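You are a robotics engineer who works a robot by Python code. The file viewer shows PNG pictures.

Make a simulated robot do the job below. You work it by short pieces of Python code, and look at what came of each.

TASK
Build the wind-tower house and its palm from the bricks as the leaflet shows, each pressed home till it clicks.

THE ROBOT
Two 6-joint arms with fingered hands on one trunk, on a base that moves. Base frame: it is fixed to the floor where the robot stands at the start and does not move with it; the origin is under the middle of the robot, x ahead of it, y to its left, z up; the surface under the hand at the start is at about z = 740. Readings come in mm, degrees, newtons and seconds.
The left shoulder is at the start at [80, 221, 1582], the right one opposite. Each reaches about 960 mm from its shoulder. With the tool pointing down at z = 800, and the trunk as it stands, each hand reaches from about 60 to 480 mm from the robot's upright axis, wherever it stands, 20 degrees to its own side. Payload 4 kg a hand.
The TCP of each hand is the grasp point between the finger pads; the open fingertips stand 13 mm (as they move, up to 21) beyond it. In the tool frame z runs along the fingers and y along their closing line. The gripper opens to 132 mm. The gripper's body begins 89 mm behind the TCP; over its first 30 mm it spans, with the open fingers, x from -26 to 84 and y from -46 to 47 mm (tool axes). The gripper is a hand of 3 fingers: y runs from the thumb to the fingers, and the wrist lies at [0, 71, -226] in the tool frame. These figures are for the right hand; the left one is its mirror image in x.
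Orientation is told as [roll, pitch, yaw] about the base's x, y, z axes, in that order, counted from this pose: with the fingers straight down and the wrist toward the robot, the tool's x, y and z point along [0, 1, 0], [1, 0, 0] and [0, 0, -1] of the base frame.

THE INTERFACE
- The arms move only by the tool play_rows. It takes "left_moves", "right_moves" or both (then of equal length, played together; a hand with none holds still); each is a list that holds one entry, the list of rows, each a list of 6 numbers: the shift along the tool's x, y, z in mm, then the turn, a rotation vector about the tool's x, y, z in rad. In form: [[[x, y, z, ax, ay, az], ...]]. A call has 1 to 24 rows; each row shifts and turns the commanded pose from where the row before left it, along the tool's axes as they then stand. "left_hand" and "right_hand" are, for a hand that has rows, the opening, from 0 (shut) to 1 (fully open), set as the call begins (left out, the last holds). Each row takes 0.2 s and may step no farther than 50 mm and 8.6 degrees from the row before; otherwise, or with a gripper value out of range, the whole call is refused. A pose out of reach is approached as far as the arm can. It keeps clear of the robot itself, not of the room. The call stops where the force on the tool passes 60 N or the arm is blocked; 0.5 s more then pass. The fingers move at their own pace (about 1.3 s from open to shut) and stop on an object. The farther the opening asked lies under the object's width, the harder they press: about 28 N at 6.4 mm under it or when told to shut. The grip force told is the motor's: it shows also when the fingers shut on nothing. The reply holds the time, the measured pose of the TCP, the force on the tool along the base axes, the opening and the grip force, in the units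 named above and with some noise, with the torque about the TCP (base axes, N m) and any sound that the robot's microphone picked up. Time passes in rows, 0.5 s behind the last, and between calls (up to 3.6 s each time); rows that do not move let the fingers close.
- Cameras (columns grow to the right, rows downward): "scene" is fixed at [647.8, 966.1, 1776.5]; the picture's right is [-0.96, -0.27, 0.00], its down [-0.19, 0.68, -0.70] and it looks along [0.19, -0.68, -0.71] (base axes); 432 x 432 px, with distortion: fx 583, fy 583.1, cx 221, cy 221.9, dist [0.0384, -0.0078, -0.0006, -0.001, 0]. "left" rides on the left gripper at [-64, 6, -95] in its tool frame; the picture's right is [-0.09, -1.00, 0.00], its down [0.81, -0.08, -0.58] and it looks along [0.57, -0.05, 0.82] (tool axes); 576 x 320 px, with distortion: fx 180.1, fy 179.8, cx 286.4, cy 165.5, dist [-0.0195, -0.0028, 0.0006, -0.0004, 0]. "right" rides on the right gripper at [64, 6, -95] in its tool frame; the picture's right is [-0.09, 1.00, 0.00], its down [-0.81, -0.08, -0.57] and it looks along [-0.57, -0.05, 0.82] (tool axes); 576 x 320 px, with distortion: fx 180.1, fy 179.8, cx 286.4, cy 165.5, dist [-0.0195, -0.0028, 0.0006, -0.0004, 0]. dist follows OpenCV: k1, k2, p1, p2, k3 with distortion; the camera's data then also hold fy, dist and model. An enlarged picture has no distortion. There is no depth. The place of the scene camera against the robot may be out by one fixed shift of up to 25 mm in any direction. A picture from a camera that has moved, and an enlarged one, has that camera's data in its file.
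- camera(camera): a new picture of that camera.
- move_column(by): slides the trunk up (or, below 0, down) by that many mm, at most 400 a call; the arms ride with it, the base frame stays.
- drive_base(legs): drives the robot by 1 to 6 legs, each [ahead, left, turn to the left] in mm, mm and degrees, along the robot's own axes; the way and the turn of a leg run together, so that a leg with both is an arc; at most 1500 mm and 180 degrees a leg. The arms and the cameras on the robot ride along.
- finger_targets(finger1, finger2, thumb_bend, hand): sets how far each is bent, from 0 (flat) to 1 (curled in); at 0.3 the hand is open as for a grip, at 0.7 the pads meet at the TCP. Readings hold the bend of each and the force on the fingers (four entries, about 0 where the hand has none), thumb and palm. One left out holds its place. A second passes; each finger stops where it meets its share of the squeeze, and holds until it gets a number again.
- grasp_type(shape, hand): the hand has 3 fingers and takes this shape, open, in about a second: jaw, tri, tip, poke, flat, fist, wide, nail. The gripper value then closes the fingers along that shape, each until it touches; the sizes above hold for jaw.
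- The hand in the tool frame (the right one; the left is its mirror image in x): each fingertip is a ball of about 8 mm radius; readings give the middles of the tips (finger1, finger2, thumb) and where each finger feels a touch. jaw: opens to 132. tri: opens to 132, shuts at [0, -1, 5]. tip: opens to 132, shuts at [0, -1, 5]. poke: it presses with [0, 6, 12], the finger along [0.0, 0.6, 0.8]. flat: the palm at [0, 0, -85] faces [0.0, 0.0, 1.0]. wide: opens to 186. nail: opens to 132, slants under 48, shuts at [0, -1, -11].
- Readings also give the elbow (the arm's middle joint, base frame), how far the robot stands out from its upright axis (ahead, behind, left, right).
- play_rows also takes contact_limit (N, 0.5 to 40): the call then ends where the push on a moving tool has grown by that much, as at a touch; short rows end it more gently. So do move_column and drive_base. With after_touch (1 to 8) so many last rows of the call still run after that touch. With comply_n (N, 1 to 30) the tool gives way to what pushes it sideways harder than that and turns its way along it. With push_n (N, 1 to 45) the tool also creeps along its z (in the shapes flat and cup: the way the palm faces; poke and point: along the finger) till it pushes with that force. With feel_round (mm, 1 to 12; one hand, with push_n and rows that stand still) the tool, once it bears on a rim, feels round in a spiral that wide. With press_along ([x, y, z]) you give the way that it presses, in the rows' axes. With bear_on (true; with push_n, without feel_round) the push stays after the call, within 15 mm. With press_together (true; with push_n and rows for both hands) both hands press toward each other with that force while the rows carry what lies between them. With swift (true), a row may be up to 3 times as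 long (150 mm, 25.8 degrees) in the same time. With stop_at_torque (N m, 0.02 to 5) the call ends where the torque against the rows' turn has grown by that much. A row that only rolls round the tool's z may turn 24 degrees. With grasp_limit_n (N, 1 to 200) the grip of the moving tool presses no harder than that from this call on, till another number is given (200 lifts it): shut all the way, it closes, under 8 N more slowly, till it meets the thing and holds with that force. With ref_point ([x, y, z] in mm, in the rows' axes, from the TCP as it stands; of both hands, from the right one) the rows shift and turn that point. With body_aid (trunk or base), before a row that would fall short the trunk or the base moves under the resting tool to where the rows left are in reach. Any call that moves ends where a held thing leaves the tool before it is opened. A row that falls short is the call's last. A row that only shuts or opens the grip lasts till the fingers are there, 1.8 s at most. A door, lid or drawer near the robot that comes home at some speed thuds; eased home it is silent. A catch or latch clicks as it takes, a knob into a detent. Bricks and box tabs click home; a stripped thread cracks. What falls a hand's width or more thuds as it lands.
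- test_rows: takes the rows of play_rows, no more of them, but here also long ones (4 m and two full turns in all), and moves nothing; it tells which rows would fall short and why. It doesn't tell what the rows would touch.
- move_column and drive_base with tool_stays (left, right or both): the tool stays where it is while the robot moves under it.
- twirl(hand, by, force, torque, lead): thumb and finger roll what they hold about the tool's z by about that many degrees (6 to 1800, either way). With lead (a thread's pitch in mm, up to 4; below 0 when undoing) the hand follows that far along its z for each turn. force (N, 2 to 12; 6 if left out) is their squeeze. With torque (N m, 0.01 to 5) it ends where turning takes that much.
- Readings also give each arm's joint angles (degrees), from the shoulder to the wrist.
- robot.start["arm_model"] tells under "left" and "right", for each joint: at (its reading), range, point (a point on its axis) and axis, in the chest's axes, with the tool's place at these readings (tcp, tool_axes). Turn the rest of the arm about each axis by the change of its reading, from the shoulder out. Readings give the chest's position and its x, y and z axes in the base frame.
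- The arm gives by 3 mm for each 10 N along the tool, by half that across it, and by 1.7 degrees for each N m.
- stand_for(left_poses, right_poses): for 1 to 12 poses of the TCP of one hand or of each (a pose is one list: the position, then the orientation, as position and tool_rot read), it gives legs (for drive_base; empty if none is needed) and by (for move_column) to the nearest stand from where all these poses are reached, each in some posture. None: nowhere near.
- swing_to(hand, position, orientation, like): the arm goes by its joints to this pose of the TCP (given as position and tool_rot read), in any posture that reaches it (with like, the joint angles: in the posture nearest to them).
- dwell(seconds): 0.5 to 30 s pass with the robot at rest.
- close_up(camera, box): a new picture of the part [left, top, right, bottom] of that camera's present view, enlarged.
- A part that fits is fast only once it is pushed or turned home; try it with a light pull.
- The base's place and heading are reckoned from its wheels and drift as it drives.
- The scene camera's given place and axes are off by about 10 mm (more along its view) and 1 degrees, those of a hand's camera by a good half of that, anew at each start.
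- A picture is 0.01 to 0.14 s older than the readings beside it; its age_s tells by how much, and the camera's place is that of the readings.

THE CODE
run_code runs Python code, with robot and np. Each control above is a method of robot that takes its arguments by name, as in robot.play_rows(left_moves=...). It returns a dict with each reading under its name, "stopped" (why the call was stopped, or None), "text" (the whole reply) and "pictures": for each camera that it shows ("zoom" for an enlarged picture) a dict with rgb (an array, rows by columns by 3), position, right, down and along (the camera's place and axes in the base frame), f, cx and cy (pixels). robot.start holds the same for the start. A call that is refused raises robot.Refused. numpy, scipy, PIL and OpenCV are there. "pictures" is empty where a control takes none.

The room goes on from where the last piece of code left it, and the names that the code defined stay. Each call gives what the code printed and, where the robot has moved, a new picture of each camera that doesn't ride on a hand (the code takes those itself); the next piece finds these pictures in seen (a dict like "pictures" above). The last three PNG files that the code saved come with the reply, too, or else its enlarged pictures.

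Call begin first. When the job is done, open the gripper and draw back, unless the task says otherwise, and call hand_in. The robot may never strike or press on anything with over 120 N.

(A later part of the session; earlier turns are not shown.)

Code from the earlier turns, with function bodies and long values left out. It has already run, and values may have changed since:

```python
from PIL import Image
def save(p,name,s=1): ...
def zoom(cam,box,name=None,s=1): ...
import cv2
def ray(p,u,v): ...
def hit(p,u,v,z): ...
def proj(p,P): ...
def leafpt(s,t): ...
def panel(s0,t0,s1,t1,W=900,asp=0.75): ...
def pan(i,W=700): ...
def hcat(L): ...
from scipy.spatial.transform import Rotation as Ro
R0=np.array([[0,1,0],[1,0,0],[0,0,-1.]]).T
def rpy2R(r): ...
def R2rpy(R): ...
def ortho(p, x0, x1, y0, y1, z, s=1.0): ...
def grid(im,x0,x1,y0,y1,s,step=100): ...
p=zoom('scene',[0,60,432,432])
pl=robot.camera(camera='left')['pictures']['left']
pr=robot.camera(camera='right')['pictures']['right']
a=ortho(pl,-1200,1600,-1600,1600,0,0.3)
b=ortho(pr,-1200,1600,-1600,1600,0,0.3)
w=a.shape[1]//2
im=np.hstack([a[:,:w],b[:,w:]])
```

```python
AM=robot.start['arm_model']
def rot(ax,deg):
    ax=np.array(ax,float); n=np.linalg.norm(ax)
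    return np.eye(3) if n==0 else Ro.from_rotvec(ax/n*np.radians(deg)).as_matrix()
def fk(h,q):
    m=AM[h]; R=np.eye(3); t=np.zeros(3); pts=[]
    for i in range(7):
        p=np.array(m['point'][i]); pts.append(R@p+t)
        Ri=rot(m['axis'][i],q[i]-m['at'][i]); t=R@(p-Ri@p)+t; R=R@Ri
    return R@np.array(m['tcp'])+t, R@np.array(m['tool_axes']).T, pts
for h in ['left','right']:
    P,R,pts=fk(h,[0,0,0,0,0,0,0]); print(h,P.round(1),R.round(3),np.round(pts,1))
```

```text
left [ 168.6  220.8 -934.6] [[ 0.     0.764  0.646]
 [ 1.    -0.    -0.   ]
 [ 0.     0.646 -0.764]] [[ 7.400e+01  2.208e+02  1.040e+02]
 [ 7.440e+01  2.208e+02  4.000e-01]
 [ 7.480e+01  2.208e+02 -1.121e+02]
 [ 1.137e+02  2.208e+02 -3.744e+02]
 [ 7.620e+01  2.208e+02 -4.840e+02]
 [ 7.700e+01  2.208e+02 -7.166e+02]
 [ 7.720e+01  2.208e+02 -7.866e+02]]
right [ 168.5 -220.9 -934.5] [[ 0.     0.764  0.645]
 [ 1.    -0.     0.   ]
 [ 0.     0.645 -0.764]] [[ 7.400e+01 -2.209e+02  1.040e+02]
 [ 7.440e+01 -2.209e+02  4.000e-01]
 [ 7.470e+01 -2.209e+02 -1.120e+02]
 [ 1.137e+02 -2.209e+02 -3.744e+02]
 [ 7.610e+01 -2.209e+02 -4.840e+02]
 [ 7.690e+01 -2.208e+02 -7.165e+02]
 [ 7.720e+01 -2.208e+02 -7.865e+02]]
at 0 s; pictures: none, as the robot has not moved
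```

```python
GE={}
for h in ['left','right']:
    P,R,pts=fk(h,[0]*7); S=pts[1];E=pts[3];W=pts[5]
    GE[h]=dict(S=S,E=E-S,F=W-E,w=R.T@(W-P),R=R,sg=1 if h=='left' else -1)
def wrap(a): return (np.asarray(a)+180)%360-180
def Ry(d): return rot([0,1,0],d)
def Rz(d): return rot([0,0,1],d)
def ik(h,P,R,chest,head):
    # P,R in base frame; chest position, heading deg. returns list of (q, margin, elbow_world)
    g=GE[h]; C=Rz(head); Pl=C.T@(np.array(P,float)-chest); Rl=C.T@R
    W=Pl+Rl@g['w']-g['S']; yaw=np.degrees(np.arctan2(W[1],W[0])); r=np.hypot(W[0],W[1]); z=W[2]
    l1=np.linalg.norm(g['E']); l2=np.linalg.norm(g['F']); D=np.hypot(r,z)
    if D>l1+l2-0.5 or D<100: return []
    a1=np.degrees(np.arctan2(g['E'][0],-g['E'][2])); a2=np.degrees(np.arctan2(g['F'][0],-g['F'][2]))
    be=np.degrees(np.arccos((D*D-l1*l1-l2*l2)/(2*l1*l2)))
    q4=be+a1-a2
    q2=np.degrees(np.arctan2(r,-z))-np.degrees(np.arctan2(l2*np.sin(np.radians(be)),l1+l2*np.cos(np.radians(be))))-a1
    Rf=Rz(yaw)@Ry(-(q2+q4)); M=Rf.T@Rl@g['R'].T
    a,b,c=Ro.from_matrix(M).as_euler('ZYZ',degrees=True)
    out=[]; el=C@(g['S']+Rz(yaw)@Ry(-q2)@g['E'])+chest
    for (a_,b_,c_) in [(a,b,c),(wrap(a+180),-b,wrap(c+180))]:
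        s=g['sg']; q=np.array([s*yaw,q2,0,q4,s*a_,-b_,s*c_]); rg=np.array(AM[h]['range'])
        mg=np.minimum(q-rg[:,0],rg[:,1]-q); mg[2]=99
        out.append((q,mg.min(),el))
    return out
st=robot.start
for h in ['left','right']:
    print(ik(h,st[h+'_position'],rpy2R(st[h+'_tool_rot']),np.array(st['chest position']),0.0), st[h+'_joint angles'])
BR={'ochreA':(1175,305,-22,4),'w8':(1115,215,8,8),'brA':(1155,85,-10,2),'wA':(1115,-12,70,4),'wB':(1060,312,-3,4),'wC':(1060,112,-43,4),'o8A':(1045,-25,78,8),
'archA':(970,338,-80,4),'gA':(980,245,-22,4),'wD':(965,145,-62,4),'wE':(965,8,85,4),'wF':(893,370,87,4),'o8B':(845,255,-12,8),'o8C':(852,105,81,8),'brB':(890,12,0,2),
'barch':(812,362,72,6),'o4A':(795,143,-62,4),'ochreB':(808,0,-10,4),'brC':(770,-35,0,2),'blue':(728,345,60,4),'archB':(718,252,5,4),'o4B':(705,145,4,4),'gB':(677,47,33,4)}
def best(h,P,yaw,base,head,zs=range(1000,1590,25),elz=900):
    b=None
    for z in zs:
        for q,m,el in ik(h,P,rpy2R([0,0,yaw]),np.array([base[0],base[1],z]),head):
            if el[2]<elz: continue
            if b is None or m>b[0]: b=(round(m,0),z,q.round(0))
    return b
for base,head in [((235,30),-60)]:
    sh=np.array(base)+(Rz(head)@np.array([74,221,0]))[:2]; print('shoulder',sh, 'base dist to edge',544-(base[0]*.972-base[1]*.233))
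    for yw in [-25.5,64.5,154.5,-115.5]:
        print('plate',yw,best('left',[680,-185,770],yw,base,head))
    for k,(x,y,a,n) in BR.items():
        s=k
        for d in [0,180,90,-90]:
            b=best('left',[x,y,755],a+d,base,head); s+='  | %4d: '%wrap(a+d)+(str(b[:2]) if b else '-')
        print(s.replace('np.float64',''))
```

```text
[] [0.0, 46.3, 0.0, 17.9, 0.0, -104.1, 0.0]
[(array([  -1.28262696,   35.08828718,    0.        ,   38.48017443,
          0.90216111, -113.96107636,    1.34313478]), np.float64(1.038923643105477), array([ 327.35131925, -214.6826132 , 1298.87864759])), (array([  -1.28262696,   35.08828718,    0.        ,   38.48017443,
       -179.09783889,  113.96107636, -178.65686522]), np.float64(-15.09783888608888), array([ 327.35131925, -214.6826132 , 1298.87864759]))] [-1.3, 33.1, 0.0, 42.9, 0.9, -115.8, 1.4]
shoulder [463.39161424  76.41412012] base dist to edge 322.57000000000005
plate -25.5 (np.float64(24.0), 1575, array([ 14.,  18.,   0.,  35.,  13., -91.,  16.]))
plate 64.5 (np.float64(56.0), 1575, array([ 21.,   0.,   0.,  60.,  47., -59.,  78.]))
plate 154.5 (np.float64(53.0), 1575, array([   4.,   -6.,    0.,   66.,  -41.,  -31., -119.]))
plate -115.5 (np.float64(32.0), 1575, array([ -0.,  11.,   0.,  46., -32., -83., -44.]))
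ochreA  |  -22: -  |  158: ((25.0), 1125)  |   68: -  | -112: ((34.0), 1025)
w8  |    8: -  | -172: ((0.0), 1375)  |   98: ((21.0), 1225)  |  -82: ((26.0), 1225)
brA  |  -10: -  |  170: ((11.0), 1325)  |   80: ((13.0), 1100)  | -100: ((27.0), 1175)
wA  |   70: ((19.0), 1225)  | -110: ((31.0), 1250)  |  160: ((15.0), 1375)  |  -20: -
wB  |   -3: ((-15.0), 1100)  |  177: ((22.0), 1400)  |   87: ((12.0), 1225)  |  -93: ((31.0), 1325)
wC  |  -43: ((4.0), 1275)  |  137: ((38.0), 1400)  |   47: ((4.0), 1275)  | -133: ((49.0), 1350)
o8A  |   78: ((28.0), 1350)  | -102: ((30.0), 1350)  |  168: ((-1.0), 1475)  |  -12: ((-8.0), 1250)
archA  |  -80: ((27.0), 1300)  |  100: ((13.0), 1375)  |   10: ((-2.0), 1300)  | -170: ((17.0), 1475)
gA  |  -22: ((13.0), 1375)  |  158: ((24.0), 1250)  |   68: ((13.0), 1375)  | -112: ((35.0), 1475)
wD  |  -62: ((28.0), 1450)  |  118: ((31.0), 1475)  |   28: ((6.0), 1400)  | -152: ((37.0), 1525)
wE  |   85: ((36.0), 1450)  |  -95: ((34.0), 1450)  |  175: ((6.0), 1550)  |   -5: ((6.0), 1400)
wF  |   87: ((7.0), 1375)  |  -93: ((19.0), 1500)  |  177: ((7.0), 1525)  |   -3: ((12.0), 1400)
o8B  |  -12: ((19.0), 1500)  |  168: ((15.0), 1575)  |   78: ((15.0), 1475)  | -102: ((30.0), 1575)
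o8C  |   81: ((33.0), 1550)  |  -99: ((47.0), 1550)  |  171: ((35.0), 1575)  |   -9: ((20.0), 1525)
brB  |    0: ((11.0), 1475)  | -180: ((25.0), 1575)  |   90: ((43.0), 1525)  |  -90: ((34.0), 1525)
barch  |   72: ((3.0), 1475)  | -108: ((13.0), 1575)  |  162: ((-1.0), 1550)  |  -18: ((15.0), 1450)
o4A  |  -62: ((38.0), 1575)  |  118: ((24.0), 1375)  |   28: ((20.0), 1550)  | -152: ((40.0), 1575)
ochreB  |  -10: ((22.0), 1550)  |  170: ((1.0), 1575)  |   80: ((42.0), 1550)  | -100: ((40.0), 1575)
brC  |    0: ((27.0), 1575)  | -180: ((50.0), 1575)  |   90: ((53.0), 1575)  |  -90: ((36.0), 1575)
blue  |   60: ((-1.0), 1525)  | -120: ((5.0), 1300)  |  150: ((-9.0), 1300)  |  -30: ((11.0), 1575)
archB  |    5: ((18.0), 1550)  | -175: ((4.0), 1575)  |   95: ((2.0), 1575)  |  -85: ((25.0), 1325)
o4B  |    4: ((19.0), 1575)  | -176: ((26.0), 1575)  |   94: ((16.0), 1575)  |  -86: ((47.0), 1575)
gB  |   33: ((22.0), 1575)  | -147: ((46.0), 1575)  |  123: ((37.0), 1575)  |  -57: ((24.0), 1575)
at 0 s; pictures: none, as the robot has not moved
```

```python
p=zoom('scene',[262,232,432,432],'a.png',2)
pzl=zoom('left',[250,0,450,130],'b.png',2)
pzr=zoom('right',[60,0,260,130],'c.png',2)
print({k:v for k,v in pzl.items() if k!='rgb'},pzl['rgb'].shape)
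```

```text
{'position': array([ 608.8,  157.5, 1033.3]), 'right': array([-0.9958, -0.092 ,  0.0027]), 'down': array([-0.0738,  0.8154,  0.5741]), 'along': array([-0.055 ,  0.5715, -0.8188]), 'f': 415.8, 'cx': 132.3, 'cy': 402.2, 'age_s': 0.017} (320, 576, 3)
at 0 s; pictures: a.png, b.png, c.png
```

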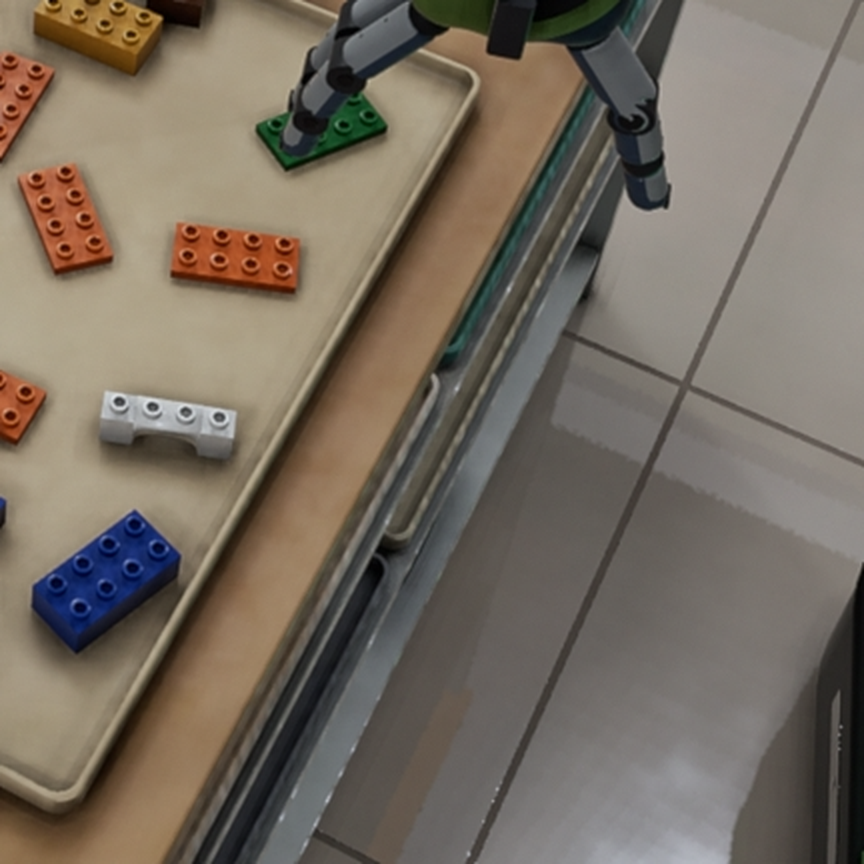

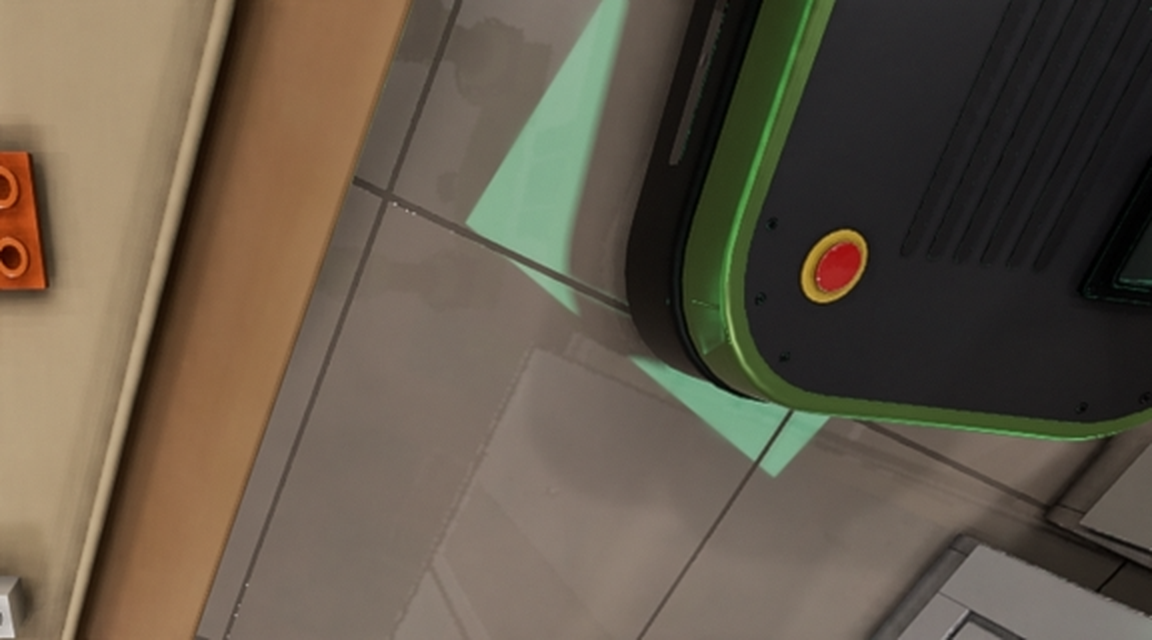

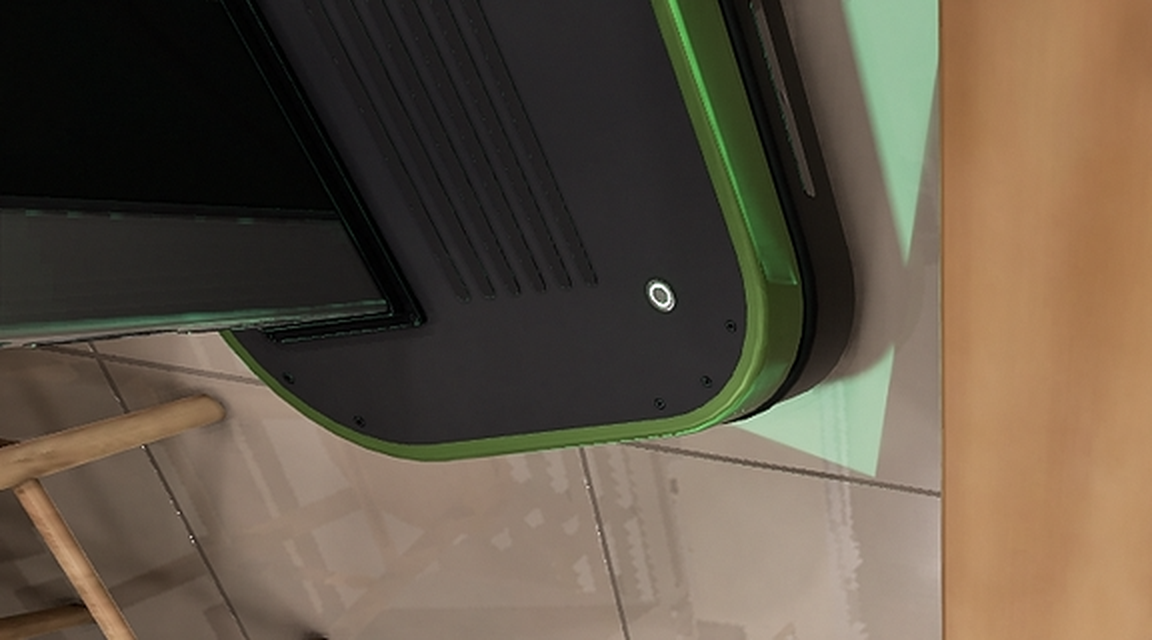

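```python
e1=hit(pzl,410/2,0,740); e2=hit(pzl,196/2,639/2,740); e3=hit(pzr,940/2,0,740); e4=hit(pzr,943/2,639/2,740)
print(e1,e2,e3,e4)
d=e2-e4; n=np.array([d[1],-d[0],0]); n/=np.linalg.norm(n); print(n,np.degrees(np.arctan2(n[1],n[0])),[n@e for e in (e1,e2,e3,e4)])
print('base front',hit(pzl,672/2,40/2,50),hit(pzr,820/2,120/2,50))
LAST={'r':robot.start}
def upd(r):
    LAST['r']=r; return r
def pose(h,r=None):
    r=r or LAST['r']; return np.array(r[h+'_position'],float),rpy2R(r[h+'_tool_rot'])
def brief(r,h='left'):
    s='pos %s rot %s F %s w %.1f gf %.1f q %s'%(r[h+'_position'],r[h+'_tool_rot'],r[h+'_wrist_force'],r[h+'_grip_width'],r[h+'_gripper_force'],r[h+'_joint angles'])
    if r['stopped']: s+=' STOP: '+str(r['stopped'])
    for k in r:
        if 'sound' in k or 'hear' in k: s+=' %s: %s'%(k,r[k])
    print(s)
# right hand: turn the shoulder outward by 40 deg
q=[40,20,0,30,0,-85,0]; P,R,pts=fk('right',q); P=P+np.array(st['chest position']); print(P,R2rpy(R))
r=upd(robot.swing_to(hand='right',position=list(P),orientation=list(R2rpy(R)),like=q)); print(r['text'])
```

```text
[575.12315231 107.68278258 740.        ] [621.94479713 288.53202904 740.        ] [518.8031832  -85.48793106 740.        ] [ 471.60624429 -265.64525338  740.        ]
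[ 0.96511693 -0.26181925  0.        ] -15.178037573222928 [np.float64(526.8676626416327), np.float64(524.7062099960135), np.float64(523.0881190822705), np.float64(524.7062099960135)]
base front [261.58207577  -5.56627542  50.        ] [246.0877093  -20.65875887  50.        ]
[ 351.35036286 -445.59860604  764.78974461] [  0.14019421  -5.1539416  -40.01517331]
time_s: 3.0
left_position: [601.6, 219.1, 940.3]
left_tool_rot: [-0.1, 0.3, 0.0]
left_wrist_force: [-0.1, 0.2, -0.3]
left_ft_torque: [0.02, -0.05, -0.01]
left_grip_width: 132.1
left_gripper_force: 0.1
left_shape: jaw
left_bend: [0.3, 0.3, 0.3]
left_finger forces: [0.0, 0.0, 0.0, 0.0, 0.0, 0.0]
left_fingertips: [[-12.2, 73.4, 5.5], [12.2, 73.8, 5.1], [-0.4, -74.3, 4.1]]
left_joint angles: [0.0, 46.9, 0.0, 16.6, 0.0, -103.6, 0.0]
left_elbow: [378.5, 223.6, 1356.0]
right_position: [352.0, -445.4, 764.4]
right_tool_rot: [0.1, -5.0, -40.3]
right_wrist_force: [-0.2, 0.2, 0.5]
right_ft_torque: [0.01, 0.01, -0.03]
right_grip_width: 131.7
right_gripper_force: 0.1
right_shape: jaw
right_bend: [0.3, 0.3, 0.3]
right_finger forces: [0.1, 0.1, 0.0, 0.1, 0.1, 0.0]
right_fingertips: [[12.3, 74.3, 4.2], [-11.6, 74.5, 5.4], [-0.1, -74.7, 4.1]]
right_joint angles: [39.9, 18.4, 0.0, 33.6, 0.3, -86.8, 0.1]
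right_elbow: [197.3, -319.6, 1238.1]
trunk travel left (down, up): [-835.0, 5.0]
robot x, y, heading: [0.6, -1.7, 0.2]
stands out: [727.0, 290.0, 292.0, 543.0]
chest position: [5.9, -1.2, 1582.1]
chest axes: [[1.0, 0.0, -0.0028], [0.0, 1.0, 0.0006], [0.0028, -0.0006, 1.0]]
at 3 s; pictures: scene
```

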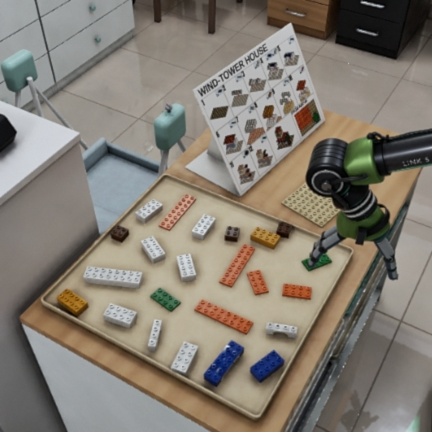

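```python
r=upd(robot.play_rows(right_moves=[[[0,-10,-25,0,0,0]]*3],right_hand=0.2)); brief(r,'right')
q=[50,38,0,34,0,-108,0]; P,R,pts=fk('left',q); P=P+np.array(st['chest position']); print(P,R2rpy(R))
assert P[2]>900
r=upd(robot.swing_to(hand='left',position=list(P),orientation=list(R2rpy(R)),like=q)); brief(r)
r=upd(robot.drive_base(legs=[[0,0,-60]])); print(r['text'])
```

```text
pos [323.8, -422.2, 837.5] rot [0.1, -5.0, -40.3] F [-0.4, -0.2, -0.1] w 55.0 gf 0.0 q [40.0, 1.6, 0.0, 71.0, 0.3, -107.4, 0.1]
[416.01891076 619.46148808 940.28948907] [-0.1527279  -4.13142716 50.01160841]
pos [416.1, 619.2, 940.1] rot [0.0, -3.9, 49.8] F [0.0, 0.7, 0.3] w 132.1 gf 0.1 q [50.0, 37.3, 0.0, 35.9, 0.0, -109.1, -0.2]
time_s: 10.7
left_position: [745.0, -32.7, 940.3]
left_tool_rot: [0.0, -4.1, -8.8]
left_wrist_force: [-0.6, -0.4, 0.1]
left_ft_torque: [0.02, -0.04, -0.03]
left_grip_width: 132.1
left_gripper_force: 0.0
left_shape: jaw
left_bend: [0.3, 0.3, 0.3]
left_finger forces: [0.1, 0.1, 0.0, 0.0, 0.1, 0.1]
left_fingertips: [[-12.2, 73.4, 5.5], [12.2, 73.8, 5.1], [-0.4, -74.3, 4.1]]
left_joint angles: [50.0, 37.3, 0.0, 35.9, -0.1, -109.1, -0.2]
left_elbow: [484.7, 7.7, 1305.5]
right_position: [-191.3, -495.0, 836.9]
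right_tool_rot: [0.1, -5.0, -98.8]
right_wrist_force: [0.7, -0.8, 0.8]
right_ft_torque: [0.02, -0.01, 0.02]
right_grip_width: 25.5
right_gripper_force: 0.1
right_shape: jaw
right_bend: [0.62, 0.62, 0.62]
right_finger forces: [0.1, 0.1, 0.0, 0.1, 0.1, 0.1]
right_fingertips: [[11.8, 21.1, 4.7], [-12.2, 21.3, 5.5], [-0.4, -21.7, 3.9]]
right_joint angles: [39.9, 1.7, 0.0, 71.0, 0.3, -107.4, 0.2]
right_elbow: [-155.3, -232.9, 1207.1]
trunk travel left (down, up): [-835.0, 5.0]
robot x, y, heading: [2.4, 1.3, -58.7]
stands out: [516.0, 290.0, 727.0, 519.0]
chest position: [1.3, -2.8, 1581.9]
chest axes: [[0.5203, -0.854, -0.002], [0.854, 0.5203, -0.0004], [0.0014, -0.0015, 1.0]]
at 11 s; pictures: scene
```

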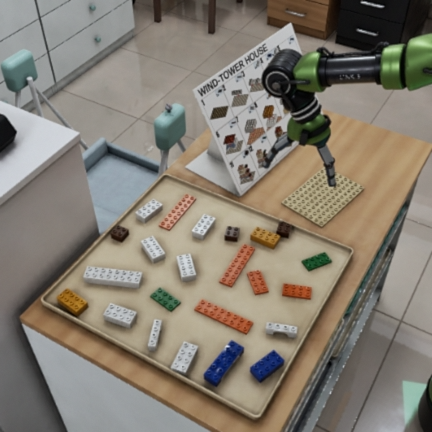

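```python
def chest():
    r=LAST['r']; return np.array(r['chest position'],float), r['robot x, y, heading'][2]
def qpose(h,q):
    c,hd=chest(); P,R,pts=fk(h,q); return Rz(hd)@P+c,Rz(hd)@R
def swing(h,P,R,like=None):
    kw=dict(hand=h,position=[float(x) for x in P],orientation=[float(x) for x in R2rpy(R)])
    if like is not None: kw['like']=[float(x) for x in like]
    return upd(robot.swing_to(**kw))
q=[72,30,0,40,0,-109,0]; P,R=qpose('left',q); print(P); assert P[2]>880
r=swing('left',P,R,q); brief(r)
def drive_to(x,y):
    bx,by,hd=LAST['r']['robot x, y, heading']; d=Rz(hd).T@np.array([x-bx,y-by,0])
    return upd(robot.drive_base(legs=[[float(d[0]),float(d[1]),0]]))
r=drive_to(150,50); print(r['robot x, y, heading'],r['stopped']); brief(r)
save(robot.camera(camera='left')['pictures']['left'],'a.png',2)
save(robot.camera(camera='right')['pictures']['right'],'b.png',2)
```

```text
[679.48467396 152.53463962 897.58782122]
pos [679.3, 152.5, 898.0] rot [-0.2, -1.1, 13.4] F [0.8, 0.5, -0.9] w 132.1 gf 0.1 q [72.2, 29.1, 0.0, 41.9, 0.1, -109.8, -0.2]
[150.6, 49.1, -58.6] None
pos [832.2, 201.3, 895.5] rot [-0.1, -1.1, 13.3] F [-0.1, -0.5, 0.2] w 132.1 gf 0.0 q [72.1, 29.1, 0.0, 42.0, 0.1, -109.9, -0.2]
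at 14 s; pictures: scene, a.png, b.png
```

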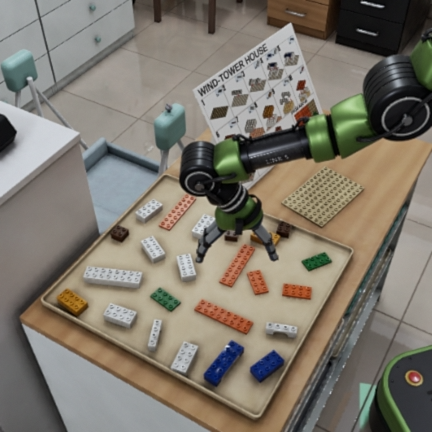

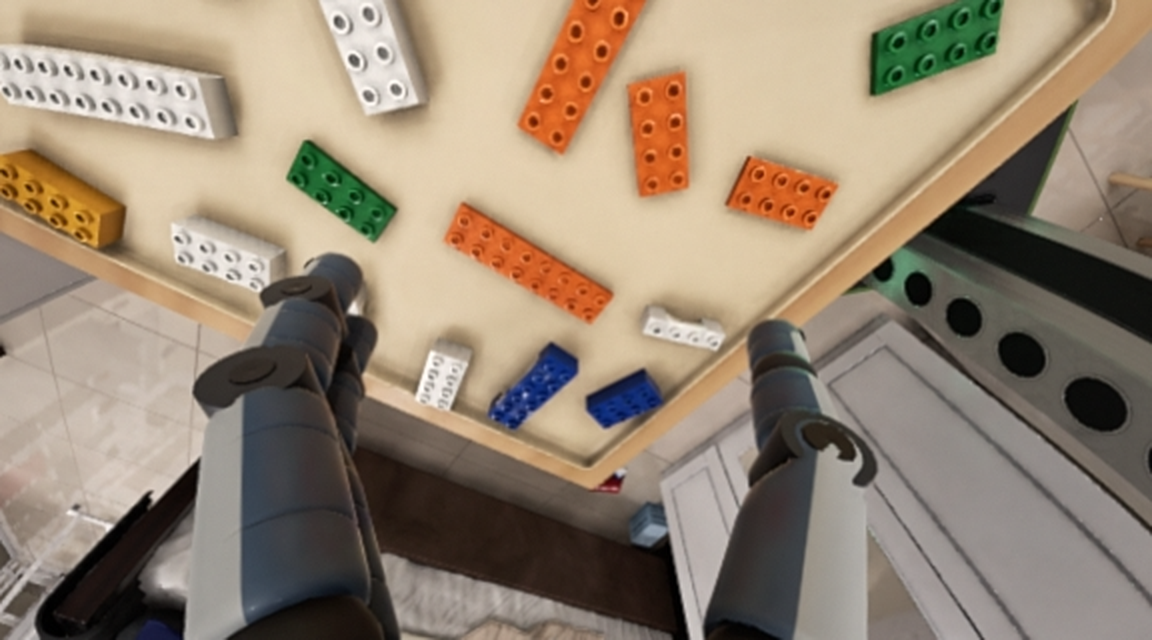

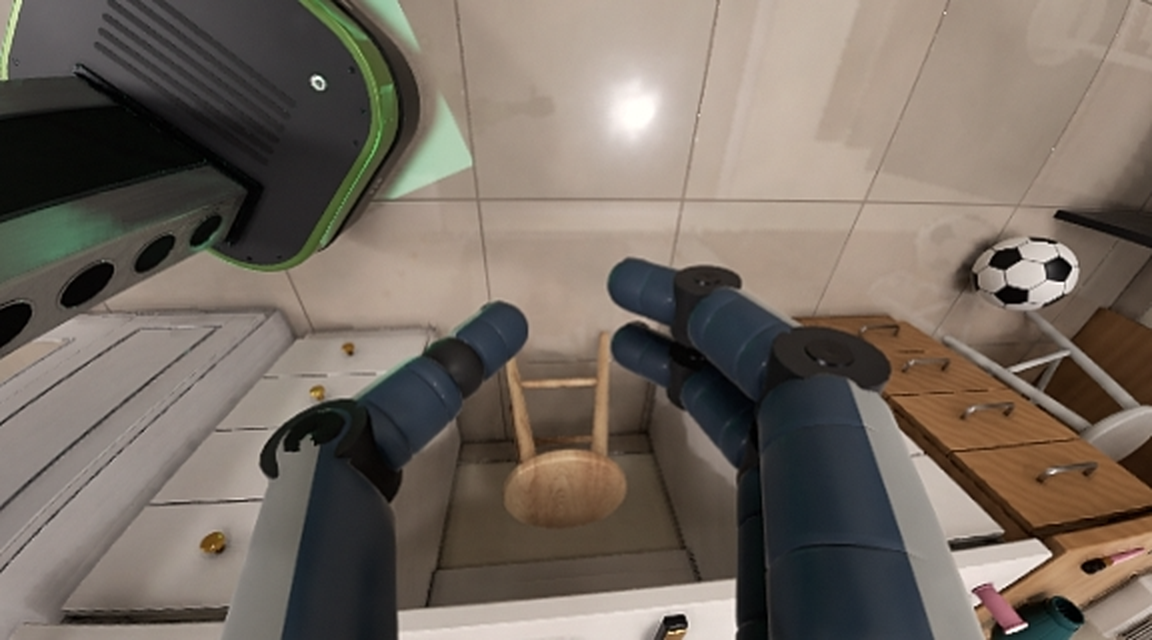

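```python
ps=zoom('scene',[300,300,432,432],'a.png',2)
pr=robot.camera(camera='right')['pictures']['right']; pl=robot.camera(camera='left')['pictures']['left']
bx,by,hd=LAST['r']['robot x, y, heading']
for uv in [(370,10),(400,45),(418,90),(412,135),(385,180),(350,225)]:
    P=hit(pr,uv[0]/2,uv[1]/2,50); print((Rz(hd).T@(P-np.array([bx,by,0]))).round(0))
for uv in [(1151,35),(1000,160),(600,485)]:
    P=hit(pl,uv[0]/2,uv[1]/2,740); print(P.round(0),n@P)
Image.fromarray(grid(ortho(pl,550,1300,-150,550,745,1.2),550,1300,-150,550,1.2)).save('b.png')
```

```text
[243. -80.  50.]
[ 234. -145.   50.]
[ 194. -209.   50.]
[ 115. -243.   50.]
[  -4. -248.   50.]
[-151. -239.   50.]
[549.  -2. 740.] 529.8638854875397
[580.  89. 740.] 536.8844927601602
[695. 515. 740.] 536.27603712115
at 14 s; pictures: a.png, b.png
```

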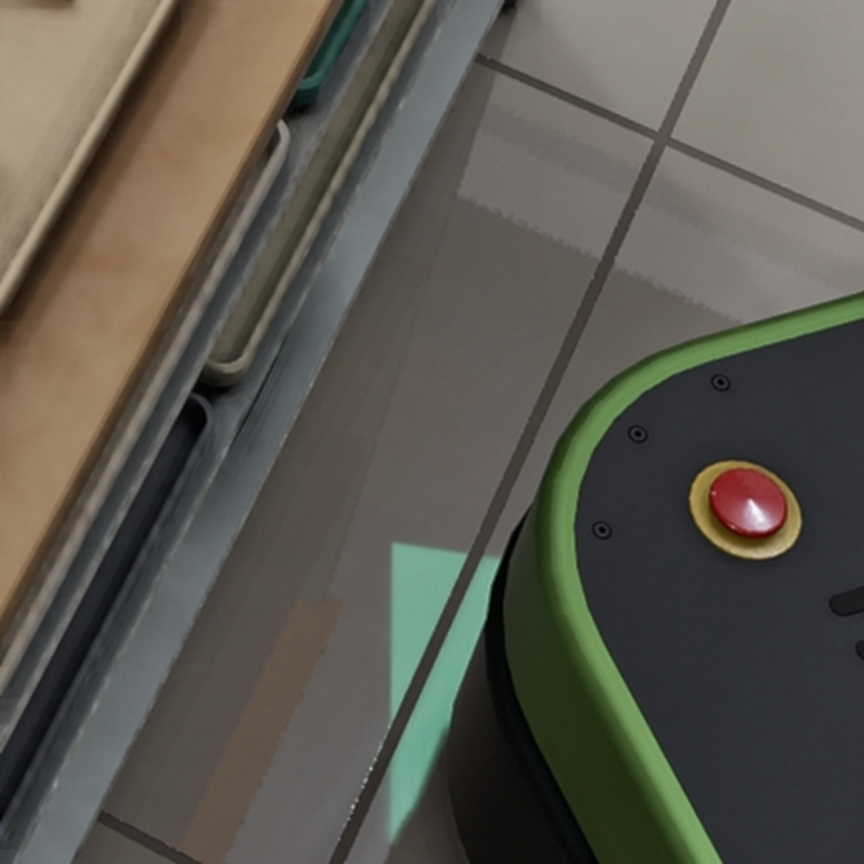

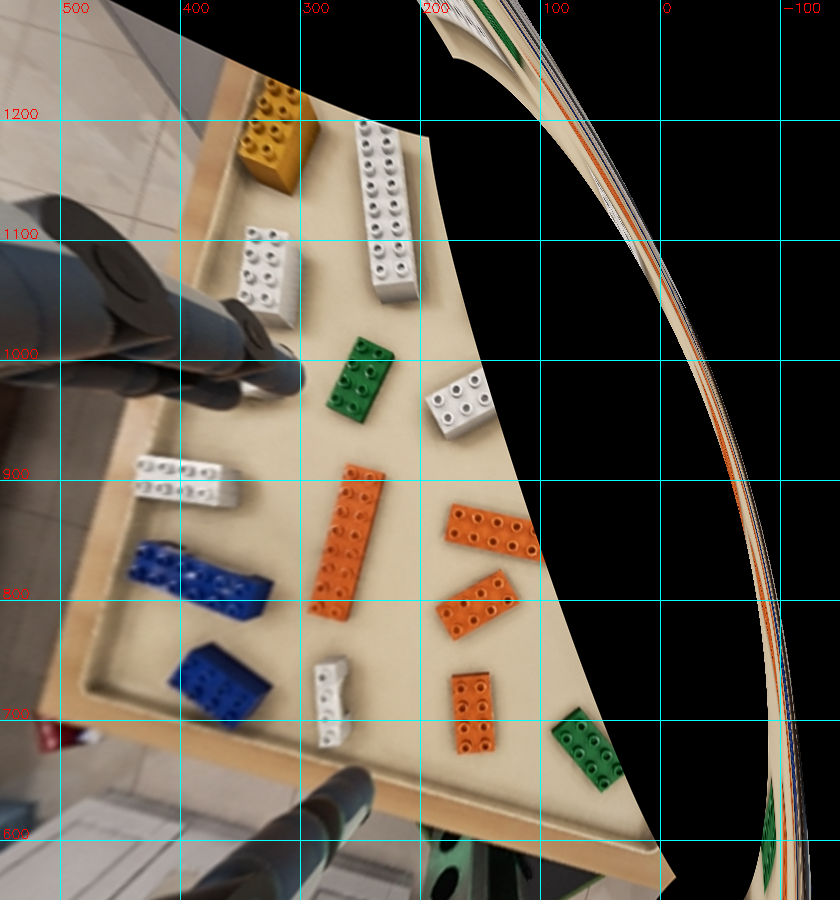

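```python
r=drive_to(210,33); print(r['robot x, y, heading'],r['stopped'],r['chest position']); brief(r)
c,hd=chest()
for yw in [-25.5,20,64.5,110,154.5,-160,-115.5,-70]:
    for z in [770,830,880]:
        s=ik('left',[680,-180,z],rpy2R([0,0,yw]),c,hd); s=max(s,key=lambda t:t[1]); print(yw,z,s[0].round(0),round(s[1]),s[2].round(0))
```

```text
[212.5, 33.7, -58.7] None [212.7, 33.1, 1581.8]
pos [890.3, 184.9, 898.1] rot [-0.2, -1.2, 13.3] F [-0.4, 0.0, -1.0] w 132.1 gf 0.0 q [72.2, 28.7, 0.0, 42.6, 0.1, -110.1, -0.3]
Traceback (most recent call last):
  File "code16", line 6, in <module>
    s=ik('left',[680,-180,z],rpy2R([0,0,yw]),c,hd); s=max(s,key=lambda t:t[1]); print(yw,z,s[0].round(0),round(s[1]),s[2].round(0))
                                                      ~~~^^^^^^^^^^^^^^^^^^^^^
ValueError: max() iterable argument is empty
at 16 s; pictures: scene
```

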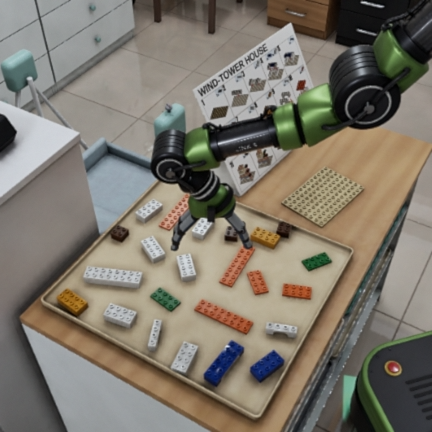

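```python
def ikb(h,P,R,zc=None):
    c,hd=chest(); c=c.copy()
    if zc is not None: c[2]=zc
    s=ik(h,P,R,c,hd)
    return max(s,key=lambda t:t[1]) if s else None
for zc in [1530,1480,1430,1380]:
  print(zc)
  for yw in [-25.5,64.5,154.5,-115.5]:
    o=''
    for z in [760,830,900]:
        s=ikb('left',[680,-180,z],rpy2R([0,0,yw]),zc); o+=' | '+('-' if s is None else '%s m%d e%d'%(s[0].round(0).astype(int)[[0,1,3,4,5,6]],s[1],s[2][2]))
    print(yw,o)
```

```text
1530
-25.5  | [  15   16   46   12 -100   17] m14 e1180 | [  15    9   68   13 -115   20] m0 e1166 | [  15    6   84   15 -128   24] m-12 e1162
64.5  | [ 22   0  67  44 -65  82] m49 e1155 | [ 22  -5  85  41 -75  92] m40 e1153 | [ 22  -7  98  40 -84  99] m30 e1153
154.5  | [   6   -7   74  -32  -34 -131] m40 e1153 | [   6  -12   91  -25  -45 -140] m31 e1155 | [   6  -14  105  -21  -56 -146] m25 e1156
-115.5  | [  1   9  56 -33 -89 -50] m26 e1166 | [   1    3   75  -34 -101  -58] m14 e1158 | [   1    1   90  -36 -111  -65] m4 e1156
1480
-25.5  | [  15   10   63   13 -112   19] m3 e1118 | [  15    7   80   14 -124   23] m-9 e1112 | [  15    6   92   17 -136   27] m-20 e1111
64.5  | [ 22  -4  80  42 -72  89] m42 e1103 | [ 22  -7  95  40 -81  97] m33 e1103 | [ 22  -7 107  39 -90 105] m24 e1103
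154.5  | [   6  -11   86  -26  -42 -138] m33 e1104 | [   6  -13  101  -22  -53 -145] m27 e1106 | [   6  -14  113  -19  -64 -149] m22 e1106
-115.5  | [  1   4  71 -34 -98 -56] m17 e1109 | [   1    1   86  -35 -108  -63] m6 e1106 | [   1    1   98  -38 -117  -71] m-2 e1106
1430
-25.5  | [  15    8   75   14 -121   22] m-5 e1063 | [  15    6   89   16 -133   26] m-17 e1061 | [  15    7  100   20 -144   31] m-28 e1063
64.5  | [ 22  -6  91  40 -79  95] m36 e1053 | [ 22  -7 104  39 -88 103] m27 e1053 | [ 22  -6 114  40 -97 110] m18 e1053
154.5  | [   6  -13   97  -23  -50 -143] m29 e1056 | [   6  -14  110  -20  -61 -148] m23 e1057 | [   6  -13  121  -18  -72 -152] m19 e1056
-115.5  | [   1    2   82  -35 -105  -61] m9 e1057 | [   1    1   95  -37 -115  -68] m0 e1056 | [   1    2  106  -41 -124  -77] m-8 e1057
1380
-25.5  | [  15    6   85   15 -129   24] m-14 e1012 | [  15    7   97   19 -140   29] m-25 e1012 | [  15    9  106   25 -151   37] m-36 e1016
64.5  | [ 22  -7 100  39 -85 100] m29 e1003 | [ 22  -7 111  39 -94 108] m20 e1003 | [  22   -4  121   41 -104  116] m11 e1003
154.5  | [   6  -14  106  -21  -57 -147] m25 e1006 | [   6  -13  118  -19  -69 -151] m20 e1006 | [   6  -10  127  -18  -80 -155] m16 e1004
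-115.5  | [   1    1   92  -36 -112  -66] m2 e1006 | [   1    1  103  -40 -121  -74] m-6 e1006 | [   1    4  112  -46 -130  -84] m-14 e1009
at 16 s; pictures: none, as the robot has not moved
```

```python
def rows_between(P0,R0_,P1,R1,step=35,astep=7,nmin=1):
    rv=Ro.from_matrix(R1@R0_.T).as_rotvec(); ang=np.degrees(np.linalg.norm(rv))
    n=max(nmin,int(np.ceil(np.linalg.norm(P1-P0)/step)),int(np.ceil(ang/astep)))
    rows=[]; Rp=R0_; poses=[]
    for k in range(1,n+1):
        Rk=Ro.from_rotvec(rv*k/n).as_matrix()@R0_
        rows.append([float(x) for x in list(Rp.T@((P1-P0)/n))+list(Ro.from_matrix(Rp.T@Rk).as_rotvec())]); Rp=Rk
        poses.append((P0+(P1-P0)*k/n,Rk))
    return rows,poses
def play(rows,h='left',**kw):
    kw[h+'_moves']=[rows]
    if 'hand' in kw: kw[h+'_hand']=float(kw.pop('hand'))
    return upd(robot.play_rows(**kw))
def check(poses,h='left',mm=1):
    qp=np.array(LAST['r'][h+'_joint angles'])
    for P,R in poses:
        c,hd=chest(); s=ik(h,P,R,c,hd)
        if not s: raise RuntimeError('out of reach %s %s'%(P.round(0),R2rpy(R).round(0)))
        q,m,el=min(s,key=lambda t:np.abs(t[0]-qp).sum())
        if m<mm or np.abs(q-qp).max()>45 or el[2]<860: raise RuntimeError('limit %s %s q %s from %s el %s'%(P.round(0),R2rpy(R).round(0),q.round(0),qp.round(0),el.round(0)))
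        qp=q
def goto(P,R=None,h='left',step=35,astep=7,chk=True,**kw):
    P0,Ra=pose(h); P=np.array(P,float)
    if R is None: R=Ra
    elif np.isscalar(R): R=rpy2R([0,0,R])
    rows,poses=rows_between(P0,Ra,P,R,step,astep)
    if chk: check(poses,h)
    for i in range(0,len(rows),24):
        r=play(rows[i:i+24],h,**kw)
        if r['stopped']: print('STOPPED',r['stopped']); break
    return r
r=goto([760,20,880],50); brief(r)
r=goto([680,-180,850],64.5); brief(r)
r=upd(robot.move_column(by=-50)); brief(r); print(r['chest position'])
for i in range(5):
    r=upd(robot.dwell(seconds=0.5)); brief(r)
p=robot.camera(camera='left')['pictures']['left']; save(p,'a.png',2)
print({k:v for k,v in p.items() if k!='rgb'})
p=robot.camera(camera='left')['pictures']['left']
print({k:v for k,v in p.items() if k!='rgb'})
print(r['text'])
```

```text
pos [759.1, 19.7, 878.6] rot [-0.1, 0.0, 49.7] F [0.3, 0.1, 0.1] w 132.1 gf 0.0 q [58.0, -0.5, 0.0, 79.6, 30.8, -104.8, 51.5]
pos [681.9, -180.1, 850.1] rot [0.0, 0.0, 64.4] F [-0.2, -0.5, -0.2] w 132.1 gf 0.0 q [22.9, -3.5, 0.0, 77.9, 41.7, -71.5, 87.6]
pos [682.3, -181.8, 800.5] rot [-0.1, 0.1, 64.4] F [0.1, -0.1, 0.4] w 132.1 gf 0.1 q [23.0, -3.6, 0.0, 78.1, 41.9, -71.6, 87.5]
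[211.1, 31.7, 1531.6]
pos [682.4, -181.9, 800.0] rot [0.0, 0.1, 64.4] F [-0.5, -0.8, -0.4] w 132.1 gf 0.1 q [23.0, -3.5, 0.0, 77.8, 41.9, -71.5, 87.4]
pos [682.3, -181.8, 800.0] rot [0.0, 0.1, 64.4] F [0.3, 0.8, -0.4] w 132.1 gf 0.0 q [23.0, -3.5, 0.0, 77.8, 41.9, -71.5, 87.4]
pos [682.4, -181.8, 800.0] rot [0.0, 0.1, 64.4] F [0.0, 0.7, -0.8] w 132.1 gf 0.0 q [23.0, -3.5, 0.0, 77.8, 41.9, -71.5, 87.4]
pos [682.3, -181.8, 800.0] rot [0.0, 0.1, 64.4] F [0.0, -0.2, -0.4] w 132.1 gf 0.0 q [23.0, -3.5, 0.0, 77.8, 41.9, -71.5, 87.4]
pos [682.4, -181.8, 800.0] rot [0.0, 0.1, 64.4] F [1.0, -0.2, 0.1] w 132.1 gf 0.0 q [23.0, -3.5, 0.0, 77.8, 41.9, -71.5, 87.4]
{'position': array([ 742.4, -203.3,  894.6]), 'right': array([-3.450e-01, -9.386e-01, -8.000e-04]), 'down': array([-0.7672,  0.2815,  0.5763]), 'along': array([-0.5408,  0.1994, -0.8172]), 'f': 180.1, 'cx': 286.4, 'cy': 165.5, 'fy': 179.8, 'dist': array([-0.0195, -0.0028,  0.0006, -0.0004,  0.    ]), 'model': 'radial', 'age_s': 0.027}
{'position': array([ 742.4, -203.3,  894.6]), 'right': array([-3.450e-01, -9.386e-01, -8.000e-04]), 'down': array([-0.7672,  0.2815,  0.5763]), 'along': array([-0.5408,  0.1994, -0.8172]), 'f': 180.1, 'cx': 286.4, 'cy': 165.5, 'fy': 179.8, 'dist': array([-0.0195, -0.0028,  0.0006, -0.0004,  0.    ]), 'model': 'radial', 'age_s': 0.027}
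time_s: 24.5
left_position: [682.4, -181.8, 800.0]
left_tool_rot: [0.0, 0.1, 64.4]
left_wrist_force: [1.0, -0.2, 0.1]
left_mean force: [0.06, 0.01, -0.05]
left_ft_torque: [0.02, 0.03, -0.06]
left_grip_width: 132.1
left_gripper_force: 0.0
left_shape: jaw
left_bend: [0.3, 0.3, 0.3]
left_finger forces: [0.1, 0.0, 0.0, 0.1, 0.1, 0.0]
left_fingertips: [[-12.2, 73.4, 5.5], [12.2, 73.8, 5.1], [-0.4, -74.3, 4.1]]
left_joint angles: [23.0, -3.5, 0.0, 77.8, 41.9, -71.5, 87.4]
left_elbow: [452.9, 71.1, 1155.7]
right_position: [17.2, -462.8, 788.0]
right_tool_rot: [0.1, -5.0, -98.8]
right_wrist_force: [0.4, 0.5, 0.6]
right_mean force: [0.17, 0.07, 0.23]
right_ft_torque: [0.02, -0.05, 0.0]
right_grip_width: 25.5
right_gripper_force: 0.1
right_shape: jaw
right_bend: [0.62, 0.62, 0.62]
right_finger forces: [0.1, 0.0, 0.0, 0.1, 0.1, 0.0]
right_fingertips: [[11.8, 21.1, 4.7], [-12.2, 21.3, 5.5], [-0.4, -21.7, 3.9]]
right_joint angles: [39.8, 1.7, 0.0, 70.9, 0.3, -107.4, 0.3]
right_elbow: [55.8, -197.2, 1156.7]
trunk travel left (down, up): [-785.0, 55.0]
robot x, y, heading: [212.2, 33.7, -58.7]
stands out: [504.0, 290.0, 418.0, 519.0]
chest position: [211.0, 31.9, 1531.9]
chest axes: [[0.5192, -0.8547, -0.0015], [0.8547, 0.5192, 0.0002], [0.0006, -0.0014, 1.0]]
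at 24 s; pictures: scene, a.png
```

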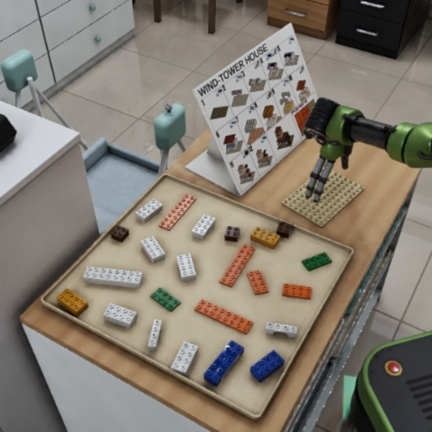

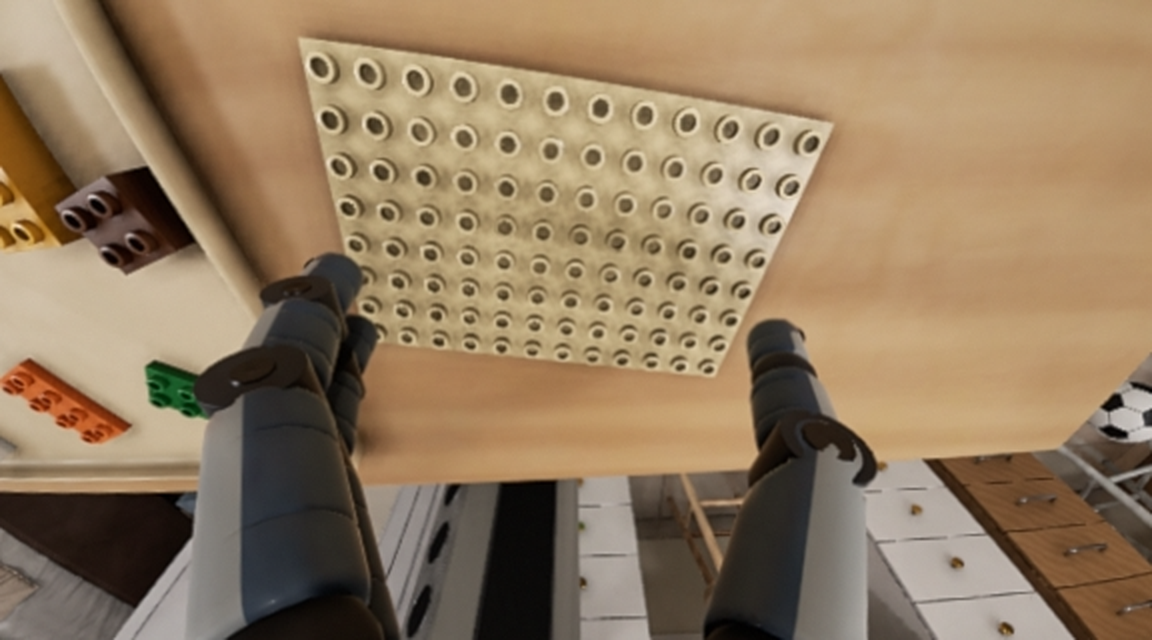

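```python
p=zoom('left',[140,10,430,195],'a.png',2); print(p['f'])
p6=zoom('left',[230,60,326,113],'b.png',2); print(p6['f'],p6['cx'],p6['cy'])
```

```text
300.3
1065.4 338.0 631.6
at 24 s; pictures: a.png, b.png
```

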